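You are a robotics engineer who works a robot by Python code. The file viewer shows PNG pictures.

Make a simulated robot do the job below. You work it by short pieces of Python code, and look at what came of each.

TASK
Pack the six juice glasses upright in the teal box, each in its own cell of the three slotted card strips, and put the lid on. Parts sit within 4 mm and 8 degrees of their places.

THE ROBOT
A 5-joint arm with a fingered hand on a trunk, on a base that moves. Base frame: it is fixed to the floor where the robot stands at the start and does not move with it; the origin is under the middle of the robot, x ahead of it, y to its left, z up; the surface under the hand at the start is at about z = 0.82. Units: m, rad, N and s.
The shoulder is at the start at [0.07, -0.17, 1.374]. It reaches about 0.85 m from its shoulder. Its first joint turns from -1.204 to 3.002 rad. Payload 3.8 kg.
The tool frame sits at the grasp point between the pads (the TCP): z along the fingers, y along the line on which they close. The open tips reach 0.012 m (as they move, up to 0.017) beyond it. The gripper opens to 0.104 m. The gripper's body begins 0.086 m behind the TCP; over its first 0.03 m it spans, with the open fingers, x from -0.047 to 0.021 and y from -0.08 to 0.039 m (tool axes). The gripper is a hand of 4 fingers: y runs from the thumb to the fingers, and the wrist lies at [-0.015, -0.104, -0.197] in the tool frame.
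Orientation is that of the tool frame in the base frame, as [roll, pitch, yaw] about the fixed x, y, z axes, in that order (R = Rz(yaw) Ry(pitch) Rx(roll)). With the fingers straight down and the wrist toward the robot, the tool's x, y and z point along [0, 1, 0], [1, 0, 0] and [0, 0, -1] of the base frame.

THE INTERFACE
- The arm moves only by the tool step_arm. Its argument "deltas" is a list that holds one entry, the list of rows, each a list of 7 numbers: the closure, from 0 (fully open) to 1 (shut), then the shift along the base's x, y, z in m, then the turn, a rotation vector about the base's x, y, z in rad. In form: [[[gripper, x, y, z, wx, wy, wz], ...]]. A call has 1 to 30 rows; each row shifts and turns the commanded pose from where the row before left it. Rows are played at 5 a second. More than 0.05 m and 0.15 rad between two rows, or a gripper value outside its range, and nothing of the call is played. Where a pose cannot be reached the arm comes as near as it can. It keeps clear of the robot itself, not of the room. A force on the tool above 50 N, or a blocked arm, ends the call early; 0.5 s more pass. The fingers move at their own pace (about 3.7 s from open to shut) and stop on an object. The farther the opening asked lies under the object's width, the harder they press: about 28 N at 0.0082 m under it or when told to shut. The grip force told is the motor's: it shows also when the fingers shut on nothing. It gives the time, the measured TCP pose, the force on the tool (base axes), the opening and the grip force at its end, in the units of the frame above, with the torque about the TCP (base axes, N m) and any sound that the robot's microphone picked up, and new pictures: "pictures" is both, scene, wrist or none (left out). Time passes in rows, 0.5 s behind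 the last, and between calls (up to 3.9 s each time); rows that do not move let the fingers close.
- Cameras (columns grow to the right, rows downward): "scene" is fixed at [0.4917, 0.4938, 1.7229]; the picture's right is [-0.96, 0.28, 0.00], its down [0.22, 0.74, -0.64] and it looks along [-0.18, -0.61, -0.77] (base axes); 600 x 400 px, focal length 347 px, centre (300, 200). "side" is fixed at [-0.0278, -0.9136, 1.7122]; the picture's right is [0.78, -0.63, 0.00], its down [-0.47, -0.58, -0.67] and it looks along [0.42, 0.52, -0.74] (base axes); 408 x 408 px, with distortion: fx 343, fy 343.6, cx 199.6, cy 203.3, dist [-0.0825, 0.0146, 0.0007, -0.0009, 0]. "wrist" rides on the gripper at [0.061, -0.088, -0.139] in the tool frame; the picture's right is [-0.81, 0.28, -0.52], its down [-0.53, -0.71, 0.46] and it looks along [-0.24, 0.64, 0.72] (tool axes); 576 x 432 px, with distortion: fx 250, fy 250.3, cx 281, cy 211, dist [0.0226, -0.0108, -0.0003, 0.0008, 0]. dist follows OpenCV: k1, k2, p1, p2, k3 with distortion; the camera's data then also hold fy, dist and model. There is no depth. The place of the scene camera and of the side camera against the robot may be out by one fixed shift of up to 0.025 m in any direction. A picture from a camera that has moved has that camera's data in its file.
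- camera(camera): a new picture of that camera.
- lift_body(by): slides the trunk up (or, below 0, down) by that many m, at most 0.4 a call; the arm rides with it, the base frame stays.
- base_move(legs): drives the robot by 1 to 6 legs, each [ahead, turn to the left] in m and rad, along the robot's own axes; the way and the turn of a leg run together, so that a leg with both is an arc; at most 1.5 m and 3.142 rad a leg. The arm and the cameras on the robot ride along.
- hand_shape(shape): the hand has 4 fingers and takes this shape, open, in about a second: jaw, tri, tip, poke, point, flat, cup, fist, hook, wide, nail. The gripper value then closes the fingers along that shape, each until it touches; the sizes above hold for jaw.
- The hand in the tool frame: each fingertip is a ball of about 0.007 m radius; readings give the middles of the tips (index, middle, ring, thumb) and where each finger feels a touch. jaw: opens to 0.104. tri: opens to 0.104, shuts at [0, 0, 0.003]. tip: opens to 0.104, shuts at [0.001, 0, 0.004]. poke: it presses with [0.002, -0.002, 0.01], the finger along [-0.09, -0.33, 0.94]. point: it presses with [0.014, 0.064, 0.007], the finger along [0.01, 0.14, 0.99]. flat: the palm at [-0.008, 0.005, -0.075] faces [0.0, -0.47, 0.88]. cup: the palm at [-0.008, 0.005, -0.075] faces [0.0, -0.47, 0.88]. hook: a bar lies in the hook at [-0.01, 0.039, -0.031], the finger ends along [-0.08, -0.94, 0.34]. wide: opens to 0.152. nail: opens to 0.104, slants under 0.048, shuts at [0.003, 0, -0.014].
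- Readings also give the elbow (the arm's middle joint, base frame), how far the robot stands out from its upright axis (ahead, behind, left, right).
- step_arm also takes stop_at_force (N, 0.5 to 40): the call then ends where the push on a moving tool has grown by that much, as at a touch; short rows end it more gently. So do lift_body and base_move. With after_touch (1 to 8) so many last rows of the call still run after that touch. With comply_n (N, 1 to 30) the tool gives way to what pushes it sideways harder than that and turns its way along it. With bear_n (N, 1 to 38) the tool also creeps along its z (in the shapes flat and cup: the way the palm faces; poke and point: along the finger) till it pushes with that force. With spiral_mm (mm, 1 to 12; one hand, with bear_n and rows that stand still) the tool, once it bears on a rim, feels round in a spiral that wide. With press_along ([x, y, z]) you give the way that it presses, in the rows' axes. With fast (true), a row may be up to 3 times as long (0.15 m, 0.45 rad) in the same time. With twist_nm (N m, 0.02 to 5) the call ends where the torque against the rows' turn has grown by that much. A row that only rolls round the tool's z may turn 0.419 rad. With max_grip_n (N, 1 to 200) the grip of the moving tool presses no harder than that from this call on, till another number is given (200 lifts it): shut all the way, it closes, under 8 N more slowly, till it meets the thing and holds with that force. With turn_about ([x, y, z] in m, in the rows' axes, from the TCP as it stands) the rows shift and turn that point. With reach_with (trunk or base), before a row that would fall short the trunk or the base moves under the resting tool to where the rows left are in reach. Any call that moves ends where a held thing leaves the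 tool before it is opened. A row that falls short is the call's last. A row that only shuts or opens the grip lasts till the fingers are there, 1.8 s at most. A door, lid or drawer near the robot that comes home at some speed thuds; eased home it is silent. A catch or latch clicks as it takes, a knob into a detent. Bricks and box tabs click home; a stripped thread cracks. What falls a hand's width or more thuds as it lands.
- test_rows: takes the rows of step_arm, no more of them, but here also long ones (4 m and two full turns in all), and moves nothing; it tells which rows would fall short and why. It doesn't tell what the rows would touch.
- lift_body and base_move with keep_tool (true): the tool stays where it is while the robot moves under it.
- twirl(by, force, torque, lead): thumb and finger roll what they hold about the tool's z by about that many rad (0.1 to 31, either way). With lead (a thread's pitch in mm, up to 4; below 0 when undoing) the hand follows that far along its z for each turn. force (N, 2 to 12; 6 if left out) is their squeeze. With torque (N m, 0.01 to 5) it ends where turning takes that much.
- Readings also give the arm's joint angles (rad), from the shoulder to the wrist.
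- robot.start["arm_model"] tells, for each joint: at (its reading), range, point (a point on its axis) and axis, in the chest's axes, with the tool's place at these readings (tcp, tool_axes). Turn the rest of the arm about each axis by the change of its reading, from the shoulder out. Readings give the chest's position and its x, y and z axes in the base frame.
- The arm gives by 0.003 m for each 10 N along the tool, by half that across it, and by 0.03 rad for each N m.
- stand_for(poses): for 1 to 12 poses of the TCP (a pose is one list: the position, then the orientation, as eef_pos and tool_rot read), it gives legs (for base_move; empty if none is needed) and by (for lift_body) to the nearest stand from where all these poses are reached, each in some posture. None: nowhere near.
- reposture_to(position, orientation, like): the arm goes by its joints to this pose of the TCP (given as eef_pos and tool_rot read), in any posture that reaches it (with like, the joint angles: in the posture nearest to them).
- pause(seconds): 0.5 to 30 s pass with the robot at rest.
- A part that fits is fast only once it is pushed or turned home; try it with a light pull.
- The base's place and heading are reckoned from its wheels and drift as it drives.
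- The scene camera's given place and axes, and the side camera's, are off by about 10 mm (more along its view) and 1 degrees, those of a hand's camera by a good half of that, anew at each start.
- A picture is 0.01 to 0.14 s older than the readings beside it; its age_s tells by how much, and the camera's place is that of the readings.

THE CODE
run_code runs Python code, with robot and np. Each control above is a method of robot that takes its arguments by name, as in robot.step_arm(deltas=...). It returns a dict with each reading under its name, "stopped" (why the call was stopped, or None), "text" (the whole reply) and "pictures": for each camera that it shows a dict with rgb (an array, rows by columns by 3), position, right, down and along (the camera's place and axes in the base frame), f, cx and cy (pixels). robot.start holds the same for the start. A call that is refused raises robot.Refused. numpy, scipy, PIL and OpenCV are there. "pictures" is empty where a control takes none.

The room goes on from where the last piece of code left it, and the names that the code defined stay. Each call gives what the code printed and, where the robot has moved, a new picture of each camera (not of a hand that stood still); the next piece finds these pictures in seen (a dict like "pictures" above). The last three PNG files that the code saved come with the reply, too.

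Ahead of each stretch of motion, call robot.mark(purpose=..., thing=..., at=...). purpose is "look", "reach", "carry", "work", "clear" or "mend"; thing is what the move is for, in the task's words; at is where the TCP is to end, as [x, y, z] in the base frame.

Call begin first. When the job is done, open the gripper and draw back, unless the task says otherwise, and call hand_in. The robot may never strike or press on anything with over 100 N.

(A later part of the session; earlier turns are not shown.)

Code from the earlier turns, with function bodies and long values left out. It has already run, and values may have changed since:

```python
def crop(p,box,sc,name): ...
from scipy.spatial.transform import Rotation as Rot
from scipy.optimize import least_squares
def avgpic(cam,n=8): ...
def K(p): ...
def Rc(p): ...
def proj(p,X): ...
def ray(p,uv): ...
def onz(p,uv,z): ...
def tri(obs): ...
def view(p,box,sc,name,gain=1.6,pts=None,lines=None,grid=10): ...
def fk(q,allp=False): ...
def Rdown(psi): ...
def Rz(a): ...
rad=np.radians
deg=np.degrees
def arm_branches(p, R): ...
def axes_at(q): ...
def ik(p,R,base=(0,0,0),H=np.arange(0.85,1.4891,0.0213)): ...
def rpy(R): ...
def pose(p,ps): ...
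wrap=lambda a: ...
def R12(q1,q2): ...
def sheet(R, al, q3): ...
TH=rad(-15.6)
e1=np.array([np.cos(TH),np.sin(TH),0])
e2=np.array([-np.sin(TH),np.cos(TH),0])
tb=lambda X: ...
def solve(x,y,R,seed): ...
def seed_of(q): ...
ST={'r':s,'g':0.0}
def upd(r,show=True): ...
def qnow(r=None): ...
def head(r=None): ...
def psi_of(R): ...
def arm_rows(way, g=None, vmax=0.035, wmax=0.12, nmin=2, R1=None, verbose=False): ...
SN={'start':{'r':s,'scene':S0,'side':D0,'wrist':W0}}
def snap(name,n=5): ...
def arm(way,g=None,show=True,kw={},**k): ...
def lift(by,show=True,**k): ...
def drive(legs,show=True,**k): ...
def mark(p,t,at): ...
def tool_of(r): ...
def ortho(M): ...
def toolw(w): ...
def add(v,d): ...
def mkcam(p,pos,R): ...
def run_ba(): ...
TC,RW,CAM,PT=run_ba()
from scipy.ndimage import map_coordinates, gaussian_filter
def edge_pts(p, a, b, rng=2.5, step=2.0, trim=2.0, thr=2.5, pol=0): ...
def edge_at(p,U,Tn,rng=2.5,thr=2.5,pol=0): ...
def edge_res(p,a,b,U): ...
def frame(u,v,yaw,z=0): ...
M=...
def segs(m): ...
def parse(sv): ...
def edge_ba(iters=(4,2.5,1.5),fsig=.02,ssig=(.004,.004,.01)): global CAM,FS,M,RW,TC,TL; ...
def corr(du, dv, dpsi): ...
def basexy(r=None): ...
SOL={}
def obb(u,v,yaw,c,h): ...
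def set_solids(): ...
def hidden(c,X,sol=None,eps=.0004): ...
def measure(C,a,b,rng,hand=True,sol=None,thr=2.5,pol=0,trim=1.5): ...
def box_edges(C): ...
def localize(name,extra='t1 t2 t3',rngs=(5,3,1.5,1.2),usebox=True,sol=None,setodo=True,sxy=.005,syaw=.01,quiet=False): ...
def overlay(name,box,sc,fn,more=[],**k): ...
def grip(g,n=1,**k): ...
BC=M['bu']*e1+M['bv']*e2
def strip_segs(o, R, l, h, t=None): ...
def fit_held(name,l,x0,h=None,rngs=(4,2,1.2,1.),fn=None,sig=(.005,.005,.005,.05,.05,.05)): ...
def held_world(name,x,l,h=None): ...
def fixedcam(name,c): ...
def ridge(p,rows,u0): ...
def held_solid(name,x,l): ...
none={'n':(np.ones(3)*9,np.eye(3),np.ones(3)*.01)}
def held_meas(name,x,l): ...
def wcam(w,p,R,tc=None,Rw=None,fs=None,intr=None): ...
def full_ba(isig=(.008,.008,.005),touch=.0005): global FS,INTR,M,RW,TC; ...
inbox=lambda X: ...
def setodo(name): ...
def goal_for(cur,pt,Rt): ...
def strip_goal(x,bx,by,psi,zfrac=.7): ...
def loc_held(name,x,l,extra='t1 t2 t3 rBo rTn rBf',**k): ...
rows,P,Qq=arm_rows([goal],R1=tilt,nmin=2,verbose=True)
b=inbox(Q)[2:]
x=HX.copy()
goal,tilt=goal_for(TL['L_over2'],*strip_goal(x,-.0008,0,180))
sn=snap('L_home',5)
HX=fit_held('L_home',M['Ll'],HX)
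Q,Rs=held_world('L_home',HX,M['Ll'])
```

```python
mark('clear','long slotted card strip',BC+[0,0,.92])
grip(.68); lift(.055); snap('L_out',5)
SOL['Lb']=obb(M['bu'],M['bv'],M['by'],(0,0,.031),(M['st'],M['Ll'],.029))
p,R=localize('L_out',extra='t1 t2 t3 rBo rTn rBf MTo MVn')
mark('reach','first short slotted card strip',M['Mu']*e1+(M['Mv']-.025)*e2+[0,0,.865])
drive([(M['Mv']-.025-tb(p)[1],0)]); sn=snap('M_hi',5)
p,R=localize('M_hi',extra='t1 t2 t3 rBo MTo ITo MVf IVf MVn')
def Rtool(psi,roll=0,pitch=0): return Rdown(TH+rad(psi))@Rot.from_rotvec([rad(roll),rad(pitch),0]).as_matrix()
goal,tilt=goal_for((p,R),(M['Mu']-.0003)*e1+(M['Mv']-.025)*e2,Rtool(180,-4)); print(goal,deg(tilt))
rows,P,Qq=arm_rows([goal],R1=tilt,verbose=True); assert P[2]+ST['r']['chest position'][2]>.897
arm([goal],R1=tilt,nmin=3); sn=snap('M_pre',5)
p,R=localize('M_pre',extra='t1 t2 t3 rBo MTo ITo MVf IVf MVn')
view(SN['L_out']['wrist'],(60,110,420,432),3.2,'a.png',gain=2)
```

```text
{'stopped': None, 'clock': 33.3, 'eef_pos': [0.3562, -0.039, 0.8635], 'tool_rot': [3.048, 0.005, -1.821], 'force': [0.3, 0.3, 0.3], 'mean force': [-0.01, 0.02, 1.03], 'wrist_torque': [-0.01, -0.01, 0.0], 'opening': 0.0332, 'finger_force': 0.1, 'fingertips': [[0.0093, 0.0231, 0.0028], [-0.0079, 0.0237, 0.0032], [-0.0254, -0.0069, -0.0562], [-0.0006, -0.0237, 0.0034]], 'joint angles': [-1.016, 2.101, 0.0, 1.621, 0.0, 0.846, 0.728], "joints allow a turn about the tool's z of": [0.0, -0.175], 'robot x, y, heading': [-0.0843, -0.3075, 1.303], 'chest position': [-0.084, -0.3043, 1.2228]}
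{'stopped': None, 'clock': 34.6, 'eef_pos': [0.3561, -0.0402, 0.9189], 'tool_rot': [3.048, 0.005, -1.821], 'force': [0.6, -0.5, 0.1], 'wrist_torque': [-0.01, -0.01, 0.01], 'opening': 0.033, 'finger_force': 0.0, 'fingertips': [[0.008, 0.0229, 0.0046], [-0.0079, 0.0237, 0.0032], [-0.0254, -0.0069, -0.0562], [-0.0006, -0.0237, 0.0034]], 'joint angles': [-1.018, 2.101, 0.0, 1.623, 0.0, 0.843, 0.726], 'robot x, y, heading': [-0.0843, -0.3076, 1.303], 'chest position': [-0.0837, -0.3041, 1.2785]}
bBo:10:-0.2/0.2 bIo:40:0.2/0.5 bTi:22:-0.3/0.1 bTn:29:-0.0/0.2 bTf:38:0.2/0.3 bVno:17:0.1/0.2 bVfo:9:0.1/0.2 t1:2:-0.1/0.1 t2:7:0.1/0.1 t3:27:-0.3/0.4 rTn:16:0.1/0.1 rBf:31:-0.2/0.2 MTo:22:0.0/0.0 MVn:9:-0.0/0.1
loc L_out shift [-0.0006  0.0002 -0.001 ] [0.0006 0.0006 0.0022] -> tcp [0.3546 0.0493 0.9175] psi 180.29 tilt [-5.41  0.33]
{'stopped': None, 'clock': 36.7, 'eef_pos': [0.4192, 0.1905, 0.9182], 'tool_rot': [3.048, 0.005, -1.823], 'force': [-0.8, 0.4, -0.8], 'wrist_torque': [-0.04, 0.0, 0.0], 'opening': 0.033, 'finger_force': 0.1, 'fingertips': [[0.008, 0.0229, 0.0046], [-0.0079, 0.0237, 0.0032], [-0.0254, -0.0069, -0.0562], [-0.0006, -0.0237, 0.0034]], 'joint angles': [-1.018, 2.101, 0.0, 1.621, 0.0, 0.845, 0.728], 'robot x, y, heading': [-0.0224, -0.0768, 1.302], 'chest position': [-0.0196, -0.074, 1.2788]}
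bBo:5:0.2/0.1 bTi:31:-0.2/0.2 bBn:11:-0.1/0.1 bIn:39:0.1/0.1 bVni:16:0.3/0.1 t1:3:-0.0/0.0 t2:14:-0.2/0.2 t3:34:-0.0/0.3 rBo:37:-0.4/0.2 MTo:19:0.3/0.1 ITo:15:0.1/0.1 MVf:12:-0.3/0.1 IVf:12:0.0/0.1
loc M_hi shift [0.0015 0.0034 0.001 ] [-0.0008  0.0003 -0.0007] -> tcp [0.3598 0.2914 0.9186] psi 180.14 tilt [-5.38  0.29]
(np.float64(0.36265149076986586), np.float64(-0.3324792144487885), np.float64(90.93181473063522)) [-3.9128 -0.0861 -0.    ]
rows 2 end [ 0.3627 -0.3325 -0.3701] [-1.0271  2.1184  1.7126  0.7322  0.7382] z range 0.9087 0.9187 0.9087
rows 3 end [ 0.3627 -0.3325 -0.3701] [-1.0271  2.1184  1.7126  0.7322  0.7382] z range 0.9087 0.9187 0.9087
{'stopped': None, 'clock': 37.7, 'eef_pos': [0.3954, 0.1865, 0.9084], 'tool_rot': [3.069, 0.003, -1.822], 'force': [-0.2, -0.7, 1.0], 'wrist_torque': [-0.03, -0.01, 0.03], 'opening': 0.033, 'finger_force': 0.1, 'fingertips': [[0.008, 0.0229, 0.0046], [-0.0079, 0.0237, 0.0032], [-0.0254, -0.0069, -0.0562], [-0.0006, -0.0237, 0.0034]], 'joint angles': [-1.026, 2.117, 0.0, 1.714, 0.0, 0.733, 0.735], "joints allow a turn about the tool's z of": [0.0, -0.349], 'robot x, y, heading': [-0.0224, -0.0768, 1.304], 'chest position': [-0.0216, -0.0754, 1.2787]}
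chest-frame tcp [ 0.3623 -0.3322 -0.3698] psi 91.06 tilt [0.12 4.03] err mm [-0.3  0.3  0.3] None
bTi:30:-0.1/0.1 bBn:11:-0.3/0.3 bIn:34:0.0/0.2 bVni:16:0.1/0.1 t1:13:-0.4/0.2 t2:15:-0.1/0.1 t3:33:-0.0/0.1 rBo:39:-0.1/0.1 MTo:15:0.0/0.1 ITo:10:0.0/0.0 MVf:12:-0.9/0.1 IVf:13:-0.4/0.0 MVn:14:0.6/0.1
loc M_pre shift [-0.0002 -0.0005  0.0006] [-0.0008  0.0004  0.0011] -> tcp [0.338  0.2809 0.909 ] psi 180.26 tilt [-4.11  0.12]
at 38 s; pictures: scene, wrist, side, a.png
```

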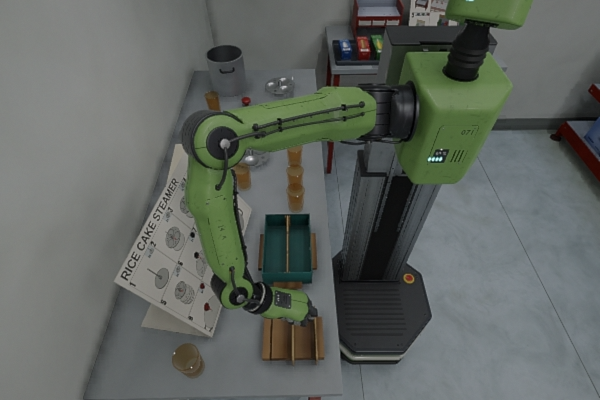

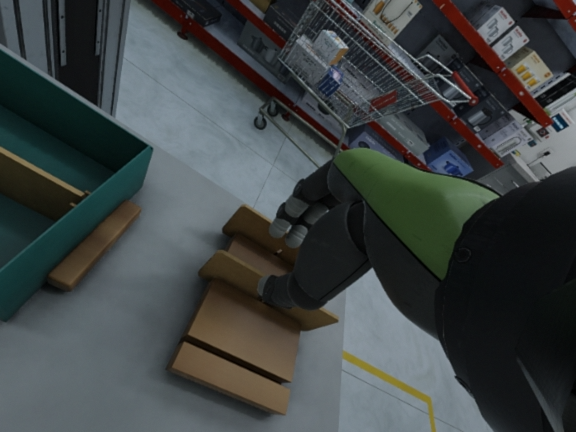

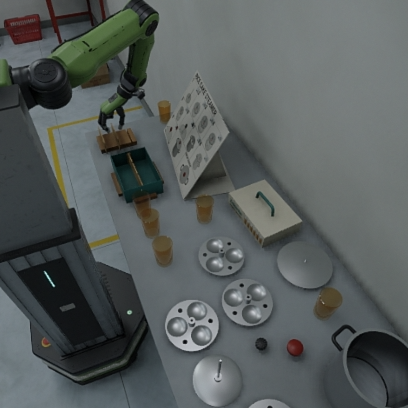

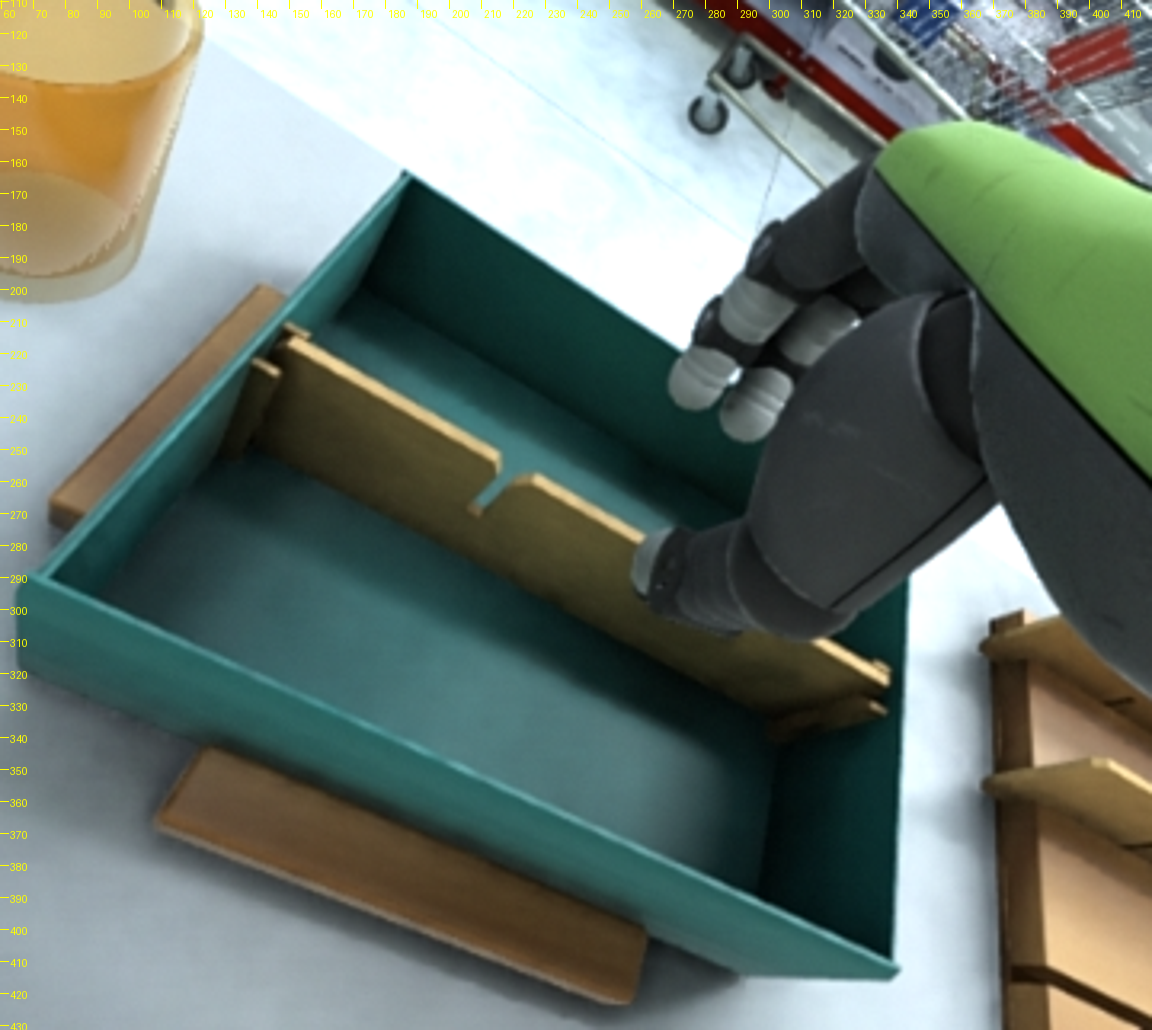

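```python
lift(.866-tb(p)[2],show=False)
grip(1.0,max_grip_n=20); snap('M_grip',3)
assert sum(t is not None for t in ST['r']['touch'])==3
SOL.pop('M')
mark('carry','first short slotted card strip',BC+.0337*e2-.026*e1+[0,0,.865])
lift(.09); snap('M_up',3)
drive([(-.273,0)]); sn=snap('M_box',6)
HX=fit_held('M_box',M['Sl'],[-.026,.001,-.012,.07,0,0],fn='a.png',sig=(.005,.002,.003,.03,.05,.03))
loc_held('M_box',HX,M['Sl'])
Q,Rs=held_world('M_box',HX,M['Sl']); print(inbox(Q))
```

```text
{'stopped': None, 'clock': 41.2, 'eef_pos': [0.3976, 0.1853, 0.8651], 'tool_rot': [3.07, 0.003, -1.826], 'force': [1.3, -0.1, 1.1], 'mean force': [0.08, 0.12, 0.32], 'wrist_torque': [0.0, 0.01, -0.14], 'opening': 0.0, 'finger_force': 20.0, 'fingertips': [[0.0133, 0.003, 0.0044], [-0.0082, 0.0037, 0.0014], [-0.0254, -0.006, -0.0611], [0.0021, -0.0098, 0.003]], 'touch': [[0.0133, -0.0009, 0.0027], [-0.0084, -0.0008, 0.0018], None, [0.0016, -0.0039, 0.0025]], 'joint angles': [-1.023, 2.117, 0.0, 1.712, 0.0, 0.737, 0.737], "joints allow a turn about the tool's z of": [0.0, -0.349], 'robot x, y, heading': [-0.0224, -0.0768, 1.302], 'chest position': [-0.0198, -0.0741, 1.2353]}
{'stopped': None, 'clock': 42.8, 'eef_pos': [0.3971, 0.1843, 0.9548], 'tool_rot': [3.071, 0.003, -1.821], 'force': [0.7, 0.0, 0.0], 'wrist_torque': [0.0, 0.0, 0.0], 'opening': 0.0, 'finger_force': 20.1, 'fingertips': [[0.0045, 0.0044, 0.004], [-0.009, 0.0053, 0.0033], [-0.0242, -0.0036, -0.066], [-0.0011, -0.0077, 0.0026]], 'touch': [[0.0048, -0.0005, 0.0041], [-0.0094, 0.0005, 0.0022], None, [-0.0014, -0.0039, 0.0032]], 'joint angles': [-1.028, 2.115, 0.0, 1.714, 0.0, 0.733, 0.733], 'robot x, y, heading': [-0.0224, -0.0768, 1.304], 'chest position': [-0.0201, -0.0752, 1.3256]}
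{'stopped': None, 'clock': 44.9, 'eef_pos': [0.325, -0.0842, 0.9543], 'tool_rot': [3.069, 0.004, -1.834], 'force': [0.2, 0.1, -0.1], 'wrist_torque': [-0.03, 0.04, 0.01], 'opening': 0.0, 'finger_force': 20.2, 'fingertips': [[0.0045, 0.0044, 0.004], [-0.009, 0.0053, 0.0033], [-0.0242, -0.0036, -0.066], [-0.0011, -0.0077, 0.0026]], 'touch': [[0.0053, 0.0, 0.0042], [-0.0091, 0.0002, 0.0024], None, [-0.0011, -0.0029, 0.0026]], 'joint angles': [-1.026, 2.117, 0.0, 1.714, 0.0, 0.733, 0.733], 'robot x, y, heading': [-0.0961, -0.3399, 1.293], 'chest position': [-0.0948, -0.3397, 1.3252]}
To0:8:-0.1/0.1 To1:8:0.0/0.1 B1:18:-0.1/0.2 V+:17:0.0/0.1 V-:17:-0.0/0.1
held M_box [-0.0264  0.004  -0.0143] [ 7.85 -0.57 -0.64] +- [0.0002 0.0006 0.0009 0.0062 0.0072 0.0059]
bBo:7:-0.8/0.1 bIo:27:0.0/0.2 bTi:6:0.1/0.1 bTn:26:-0.1/0.1 bBf:11:-0.1/0.3 bIf:40:0.1/0.1 bVfi:11:-0.1/0.1 t1:27:0.0/0.1 t2:9:0.0/0.1 t3:22:-0.1/0.1 rTn:16:0.1/0.1 rBf:26:-0.2/0.1
loc M_box shift [-0.0039 -0.0015  0.0001] [-0.0009  0.0004  0.0025] -> tcp [0.3334 0.0002 0.9539] psi 179.76 tilt [-4.1   0.14]
[[-0.0239 -0.0886  0.1516]
 [-0.0244  0.0414  0.1532]
 [-0.0206  0.0421  0.0963]
 [-0.0202 -0.0879  0.0947]]
at 45 s; pictures: scene, wrist, side, a.png
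```

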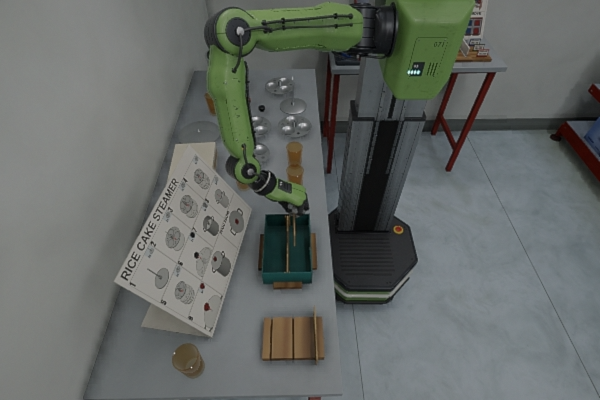

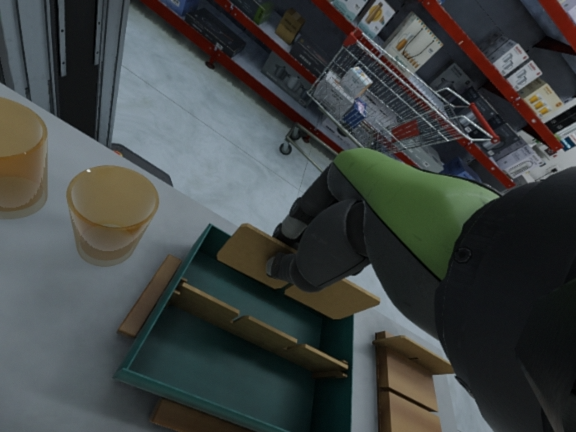

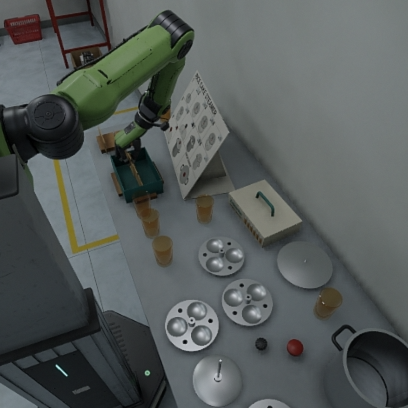

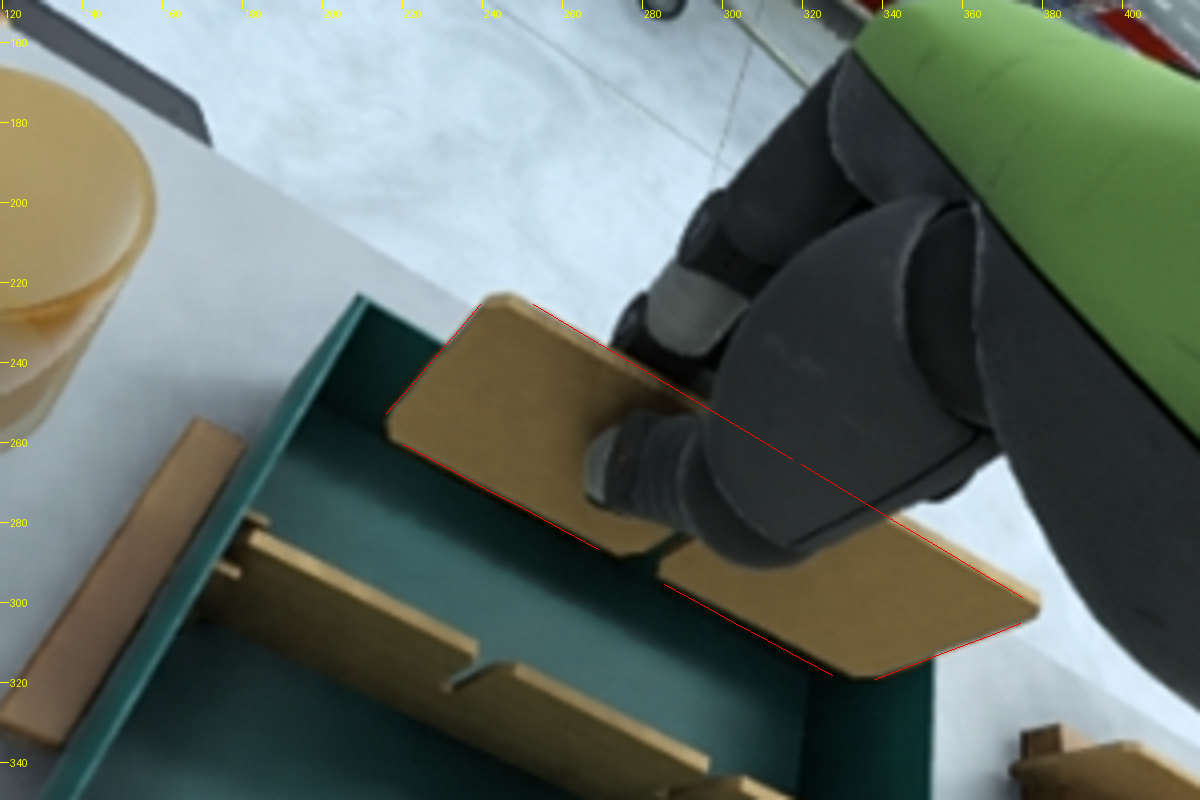

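```python
_ss=strip_segs
def strip_segs(o,R,l,h,t=None):
    S=_ss(o,R,l,h,t); t=t or M['st']
    for k in list(S):
        if k[:2]=='To': S['Ti'+k[2:]]=tuple(v+R[:,1]*2*t for v in S[k])
    return S
def fit_held(name,l,x0,fn=None,sig=(.005,.003,.004,.05,.05,.05)):
    h=M['sh']-M['sb']; C=wcam(SN[name]['wrist'],np.zeros(3),np.eye(3)); x=np.array(x0,float)
    a=C['f32']; ch=np.clip((a[...,0]-a[...,2])/(a.sum(2)+30)*1200,0,120); C2={**C,'sm':gaussian_filter(np.dstack([ch]*3),(.5,.5,0))}
    G=lambda x:strip_segs(x[:3],Rot.from_rotvec(x[3:]).as_matrix(),l,h)
    for it,rng in enumerate((6,3,1.2,.9,.9)):
        S=G(x); ED=[(k,measure(C2 if it<2 else C,*S[k],rng,sol=none,pol=1 if k[:2]=='To' else 0,thr=2)) for k in S if it>2 or k[:2]!='To']; ED=[e for e in ED if len(e[1])>1]
        def f(y):
            S=G(y); return np.concatenate([(y-x0)/sig]+[edge_res(C,*S[k],U)/(1 if it<2 else .25)/np.sqrt(max(1,len(U)/4)) for k,U in ED])
        res=least_squares(f,x,loss='soft_l1',f_scale=.7,x_scale=.002); x=res.x
    S=G(x); print(' '.join('%s:%d:%.1f/%.1f'%(k,len(U),np.median(edge_res(C,*S[k],U)),edge_res(C,*S[k],U).std()) for k,U in ED))
    print('held',name,x[:3],deg(x[3:]).round(2),'y at tips',round(x[1]-(.003-x[2])*x[3]-x[0]*x[5],4))
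    if fn: view(C,(120,150,420,350),4,fn,lines=list(S.values()),grid=20)
    return x
for n in('M_grip','M_up','M_box'): HX=fit_held(n,M['Sl'],[-.026,.001,-.012,.07,0,0],fn='a.png')
loc_held('M_box',HX,M['Sl']); Q,Rs=held_world('M_box',HX,M['Sl']); print(inbox(Q))
view(fixedcam('M_box','scene'),(245,190,335,290),11,'b.png',pts=Q)
Fb=frame(M['bu'],M['bv'],M['by'],M['z0'])
def slotlines(x=.0017): return [[Fb(x,sg*.0337+a,z) for a,z in((-.02,.06),(-.006,.06),(-.0022,.052),(-.0022,.03),(.0022,.03),(.0022,.052),(.006,.06),(.02,.06))] for sg in(1,-1)]
view(CAM['M_box'],(200,290,330,380),9,'c.png',lines=slotlines(),gain=2)
```

```text
To0:8:0.1/0.0 To1:11:0.0/0.0 B1:4:0.0/0.2 V+:16:0.0/0.1 V-:18:-0.0/0.1 Ti0:6:-0.1/0.0 Ti1:11:-0.0/0.1
held M_grip [-0.0231  0.0022 -0.0141] [ 6.2  -1.45 -0.59] y at tips 0.0001
To0:9:0.1/0.1 To1:9:0.2/0.1 B0:2:0.1/0.0 B1:17:-0.0/0.1 V+:16:0.1/0.5 V-:18:-0.0/0.1 Ti0:7:-0.1/0.0 Ti1:9:-0.2/0.1
held M_up [-0.0259  0.0027 -0.014 ] [ 5.16 -2.12 -1.07] y at tips 0.0007
To0:9:0.1/0.1 To1:10:0.2/0.0 B0:2:0.0/0.0 B1:18:-0.0/0.1 V+:16:0.1/0.2 V-:18:0.0/0.1 Ti0:7:-0.1/0.0 Ti1:9:-0.2/0.1
held M_box [-0.0255  0.0026 -0.0142] [ 5.4  -2.21 -0.99] y at tips 0.0005
bBo:7:-0.8/0.1 bIo:27:0.0/0.2 bTi:5:0.1/0.1 bTn:27:-0.1/0.1 bBf:11:-0.1/0.3 bIf:40:0.0/0.1 bVfi:11:-0.1/0.1 t1:31:0.0/0.1 t2:9:0.0/0.1 t3:22:-0.1/0.1 rTn:16:0.1/0.1 rBf:26:-0.2/0.1
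loc M_box shift [-0. -0.  0.] [-0.0009  0.0004  0.0001] -> tcp [0.3334 0.0002 0.9539] psi 179.76 tilt [-4.1   0.14]
[[-0.0222 -0.0894  0.1496]
 [-0.0233  0.0405  0.1549]
 [-0.022   0.0429  0.098 ]
 [-0.0209 -0.0871  0.0926]]
at 45 s; pictures: a.png, b.png, c.png
```

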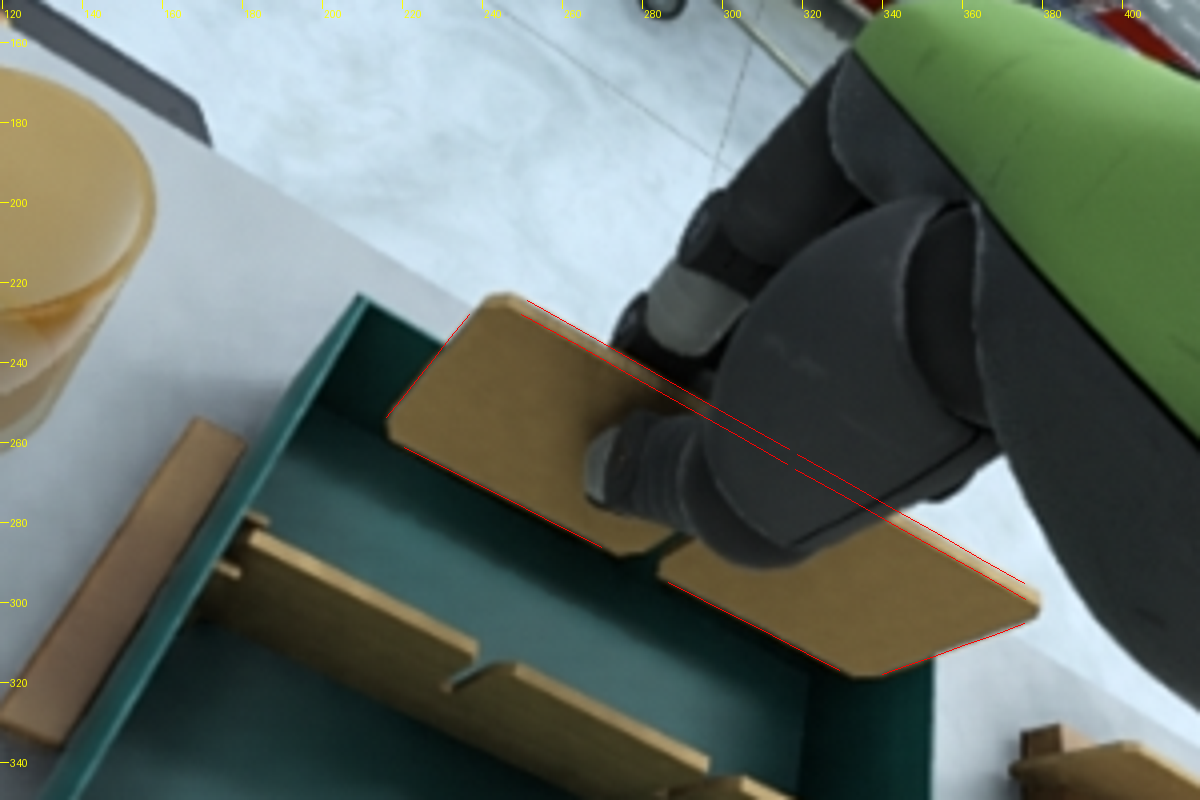

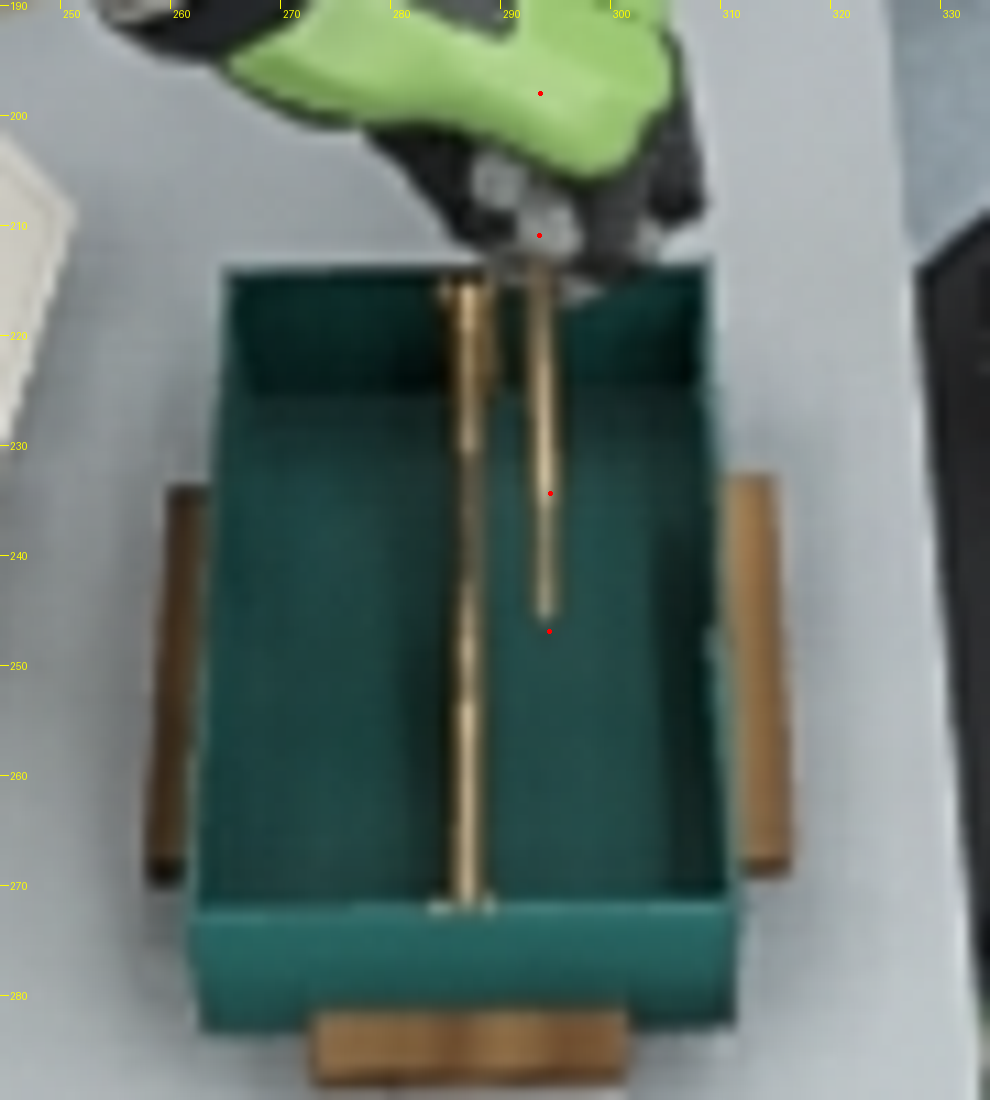

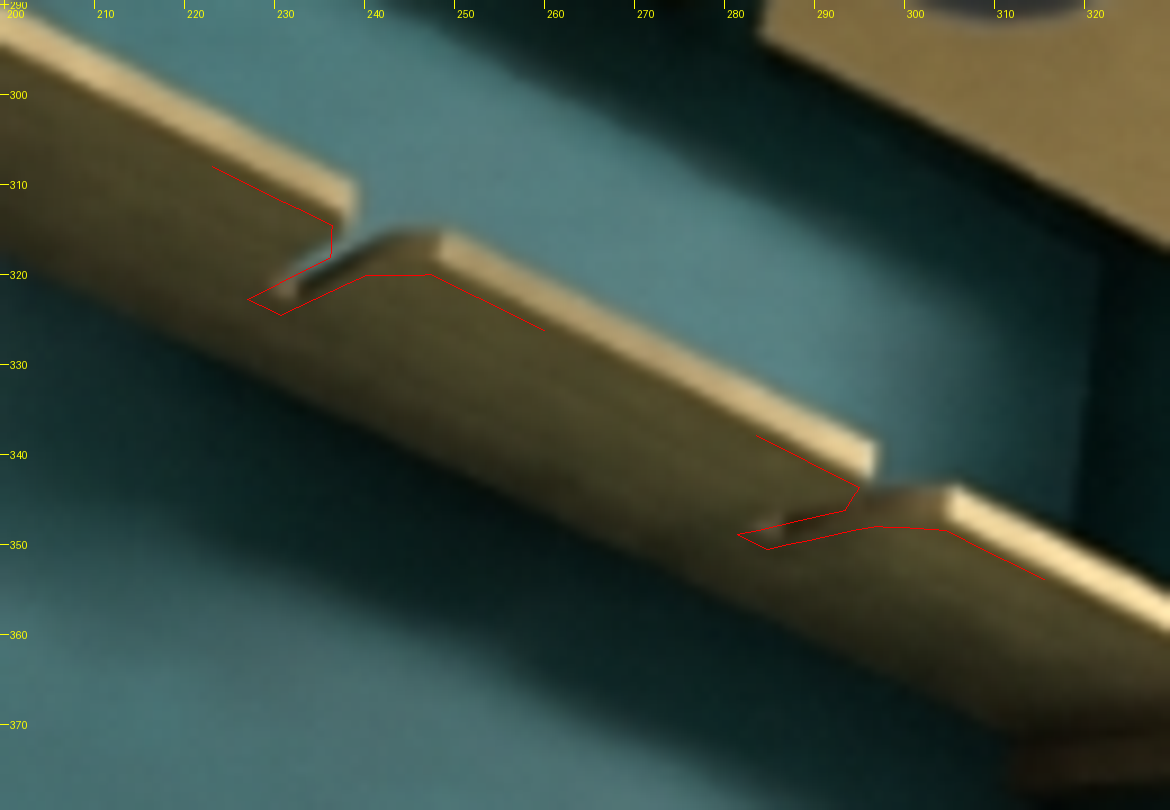

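```python
def unbias(x): x=x.copy(); x[1]-=.0008; return x
goal,tilt=goal_for(TL['M_box'],*strip_goal(unbias(HX),0,.034,90)); print(goal,deg(tilt))
rows,P,Qq=arm_rows([goal],R1=tilt,verbose=True); print(robot.test_rows(deltas=[rows])['text'][:200])
assert P[2]+ST['r']['chest position'][2]>.932
arm([goal],R1=tilt)
def znow(): return (ST['r']['eef_pos'][2]+fk(qnow())[0][2]+ST['r']['chest position'][2])/2
if znow()>.936: lift(.929-znow(),show=False)
def check_strip(name,l,extra='t1 t2 t3 rBo rTn rBf rTo',n=5):
    global HX,Q,sn
    sn=snap(name,n); HX=fit_held(name,l,HX); loc_held(name,HX,l,extra=extra); Q,Rs=held_world(name,HX,l); print(inbox(Q)); return inbox(Q)
check_strip('M_over',M['Sl'])
overlay('M_over',(100,130,460,432),3.2,'a.png',more=slotlines(-.0017)+[np.r_[Q,Q[:1]]],gain=2)
view(fixedcam('M_over','scene'),(245,200,335,300),11,'b.png',pts=Q)
view(fixedcam('M_over','side'),(85,108,175,212),11,'c.png',pts=Q)
```

```text
(np.float64(0.44618016778803843), np.float64(-0.32538595283513344), np.float64(0.6066518298596684)) [-5.3015  2.1047 -0.    ]
rows 18 end [ 0.4462 -0.3254 -0.3283] [-0.8152  2.0234  2.1881 -0.5777  2.0393] z range 0.9551 0.9969 0.9969
every row is in reach
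fingertips at the last pose, as now bent (base frame): [[0.337, 0.003, 0.994], [0.351, 0.0, 0.994], [0.364, -0.02, 1.062], [0.339, -0.011, 0.995]]
rows 18 end [ 0.4462 -0.3254 -0.3283] [-0.8152  2.0234  2.1881 -0.5777  2.0393] z range 0.9551 0.9969 0.9969
{'stopped': None, 'clock': 48.8, 'eef_pos': [0.3412, -0.0023, 0.9958], 'tool_rot': [3.05, -0.038, 2.87], 'force': [0.2, 0.7, -0.1], 'wrist_torque': [-0.01, -0.01, -0.01], 'opening': 0.0, 'finger_force': 20.3, 'fingertips': [[0.0045, 0.0044, 0.004], [-0.009, 0.0053, 0.0033], [-0.0242, -0.0036, -0.066], [-0.0011, -0.0077, 0.0026]], 'touch': [[0.0049, 0.0004, 0.0032], [-0.0097, -0.0005, 0.0033], None, [-0.001, -0.0034, 0.0023]], 'joint angles': [-0.817, 2.028, 0.0, 2.187, 0.0, -0.579, 2.046], "joints allow a turn about the tool's z of": [0.0, -0.524], 'robot x, y, heading': [-0.0961, -0.3399, 1.293], 'chest position': [-0.0964, -0.3418, 1.3246]}
chest-frame tcp [ 0.4464 -0.3258 -0.3284] psi 0.43 tilt [5.22 2.13] err mm [ 0.3 -0.4 -0.1] None
To0:9:0.0/0.0 To1:10:-0.1/0.1 B0:2:0.1/0.0 B1:18:-0.0/0.1 V+:15:0.0/0.1 V-:18:-0.0/0.1 Ti0:7:-0.1/0.1 Ti1:9:0.0/0.0
held M_over [-0.0254  0.0027 -0.0148] [ 5.33 -2.33 -1.85] y at tips 0.0002
bTo:15:-0.1/0.2 bBi:5:-0.0/0.5 bIi:29:0.3/0.4 bTn:13:-0.1/0.1 bVni:13:0.8/0.1 t1:28:0.2/0.2 t2:17:-0.0/0.1 t3:37:0.2/0.2 rTn:30:0.1/0.1 rBf:22:0.1/0.2
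loc M_over shift [-0.0014  0.0005  0.0001] [ 0.0007 -0.0019 -0.0062] -> tcp [0.3262 0.0834 0.9299] psi 88.82 tilt [-1.89  5.44]
[[-0.0674  0.0334  0.1274]
 [ 0.0627  0.0345  0.1284]
 [ 0.0631  0.0346  0.0713]
 [-0.067   0.0336  0.0704]]
at 50 s; pictures: scene, wrist, side, a.png, b.png, c.png
```

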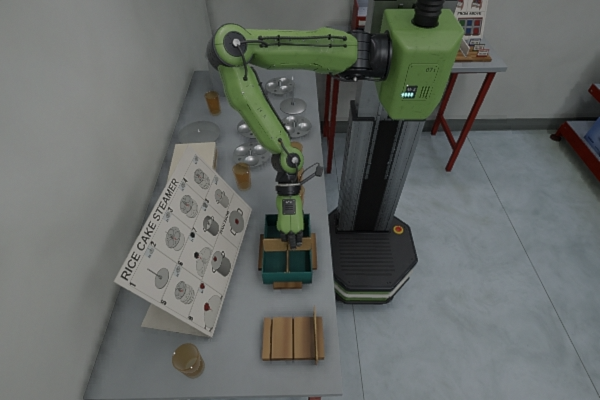

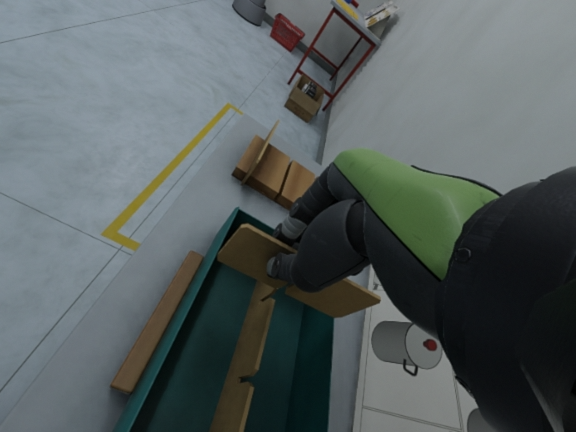

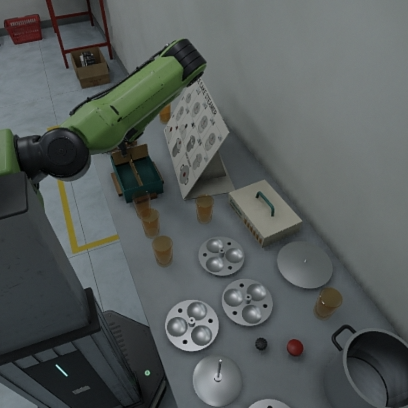

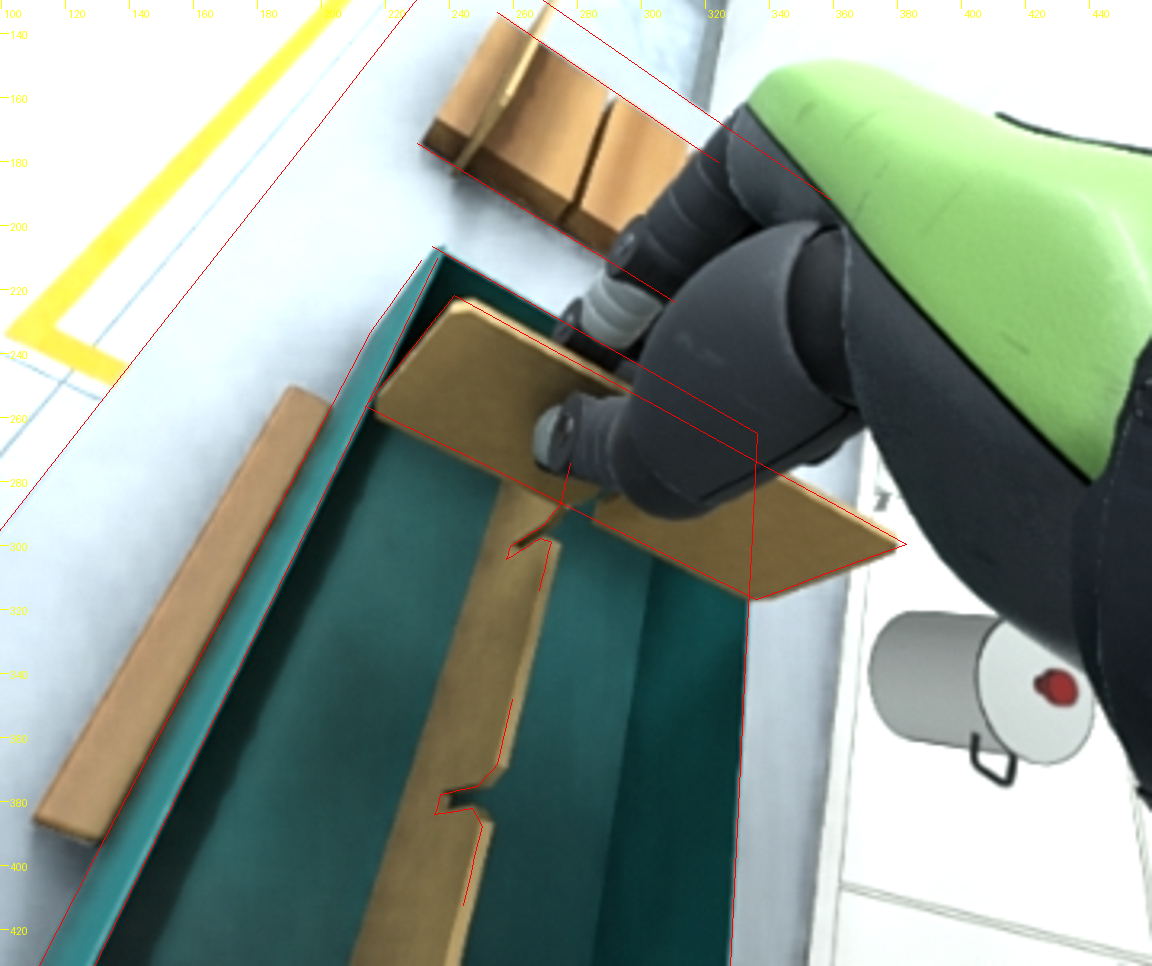

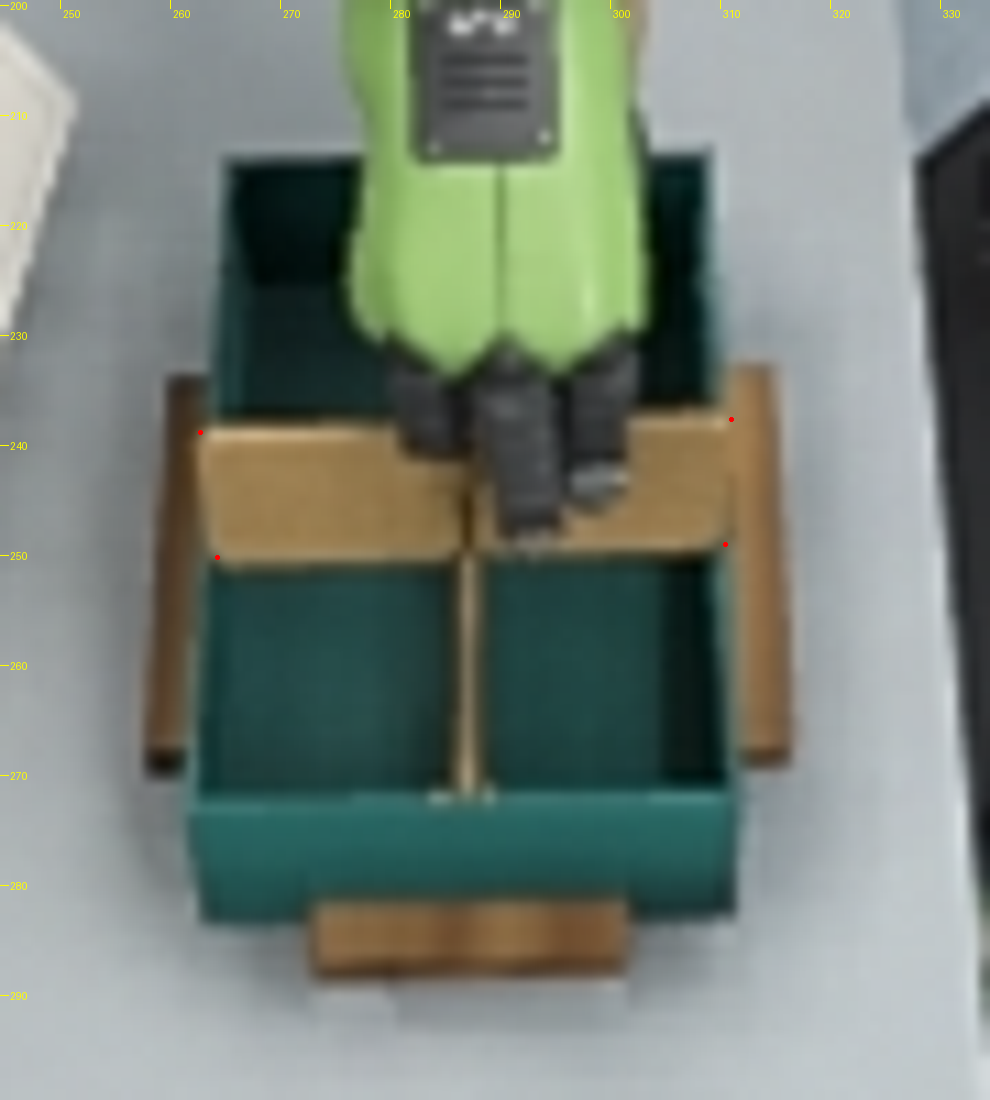

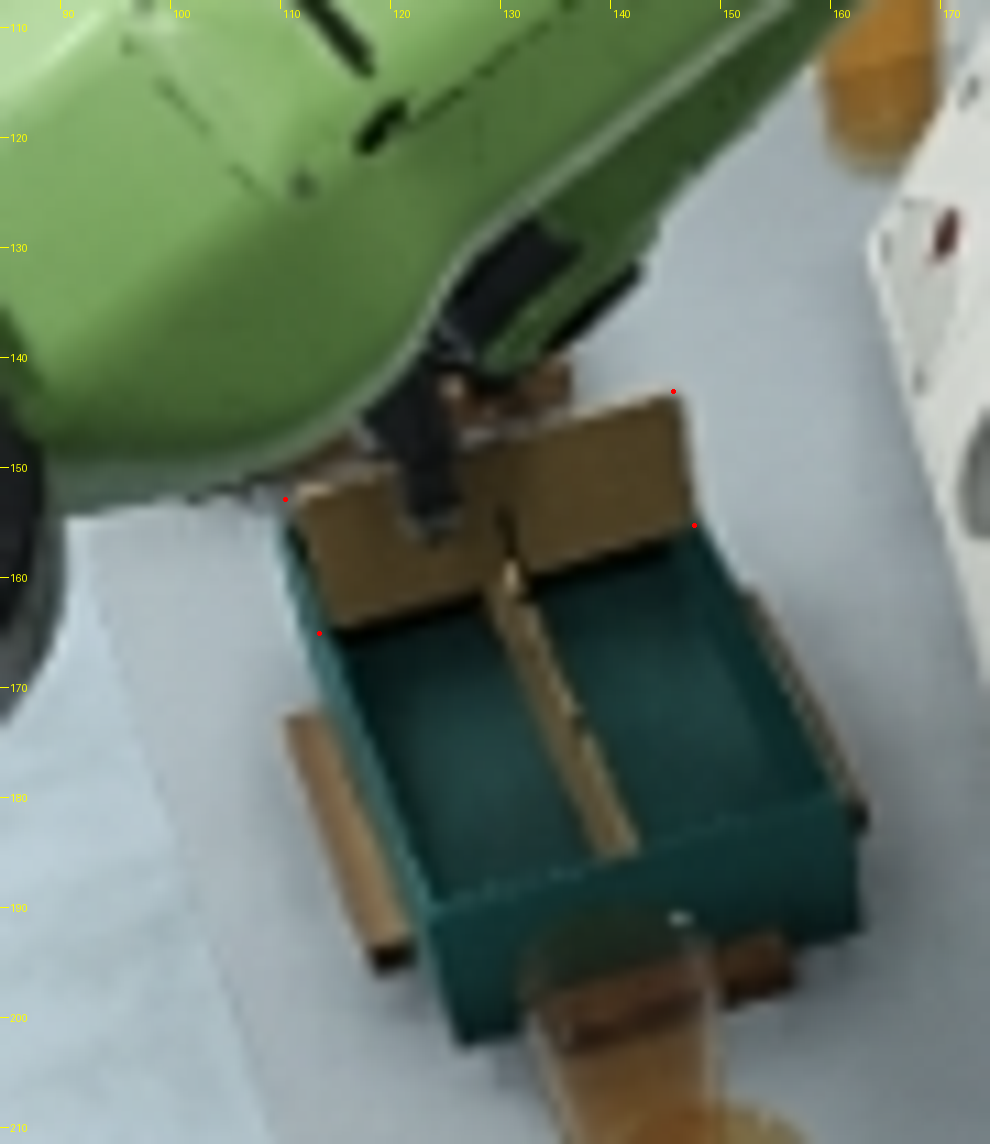

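```python
lift(-.071,stop_at_force=6)
check_strip('M_home',M['Sl'])
view(sn['wrist'],(100,130,460,432),3.2,'a.png',gain=2)
view(sn['scene'],(245,200,335,300),11,'b.png')
```

```text
{'stopped': 'the force on the tool changed by as much as was asked; the commanded pose is now the measured one', 'clock': 54.9, 'eef_pos': [0.3409, -0.0023, 0.8638], 'tool_rot': [3.045, -0.035, 2.871], 'force': [1.3, -2.1, 2.2], 'wrist_torque': [0.0, -0.01, 0.04], 'opening': 0.0, 'finger_force': 20.5, 'fingertips': [[0.0085, 0.0045, 0.0042], [-0.009, 0.0053, 0.0033], [-0.0242, -0.0036, -0.066], [-0.0009, -0.0079, 0.0029]], 'touch': [[0.0081, -0.0006, 0.0034], [-0.0085, 0.0011, 0.0019], None, [-0.0006, -0.0025, 0.0033]], 'joint angles': [-0.813, 2.032, 0.0, 2.189, 0.0, -0.581, 2.047], 'robot x, y, heading': [-0.0961, -0.3399, 1.293], 'chest position': [-0.0959, -0.3419, 1.189]}
To0:6:0.0/0.0 To1:14:-0.0/0.1 V+:13:-0.0/0.4 V-:18:-0.0/0.0 Ti0:5:-0.0/0.1 Ti1:12:0.1/0.1
held M_home [-0.0189  0.0025 -0.0166] [ 5.16 -5.01 -1.44] y at tips 0.0003
bTo:15:-0.1/0.2 bBi:4:-0.2/0.5 bIi:27:0.2/0.5 bTn:9:-0.2/0.1 bVni:19:1.0/0.1 t1:33:0.3/0.4 t2:23:-0.2/0.3 t3:33:0.1/0.1 rTn:33:0.2/0.1 rBf:21:0.1/0.1
loc M_home shift [ 0.0006 -0.0019 -0.0013] [-0.0008 -0.0021 -0.0009] -> tcp [0.3274 0.0828 0.8621] psi 88.8 tilt [-1.8   5.57]
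[[-0.0726  0.0333  0.0586]
 [ 0.0573  0.033   0.0657]
 [ 0.0604  0.0333  0.0088]
 [-0.0694  0.0336  0.0016]]
at 55 s; pictures: scene, wrist, side, a.png, b.png
```

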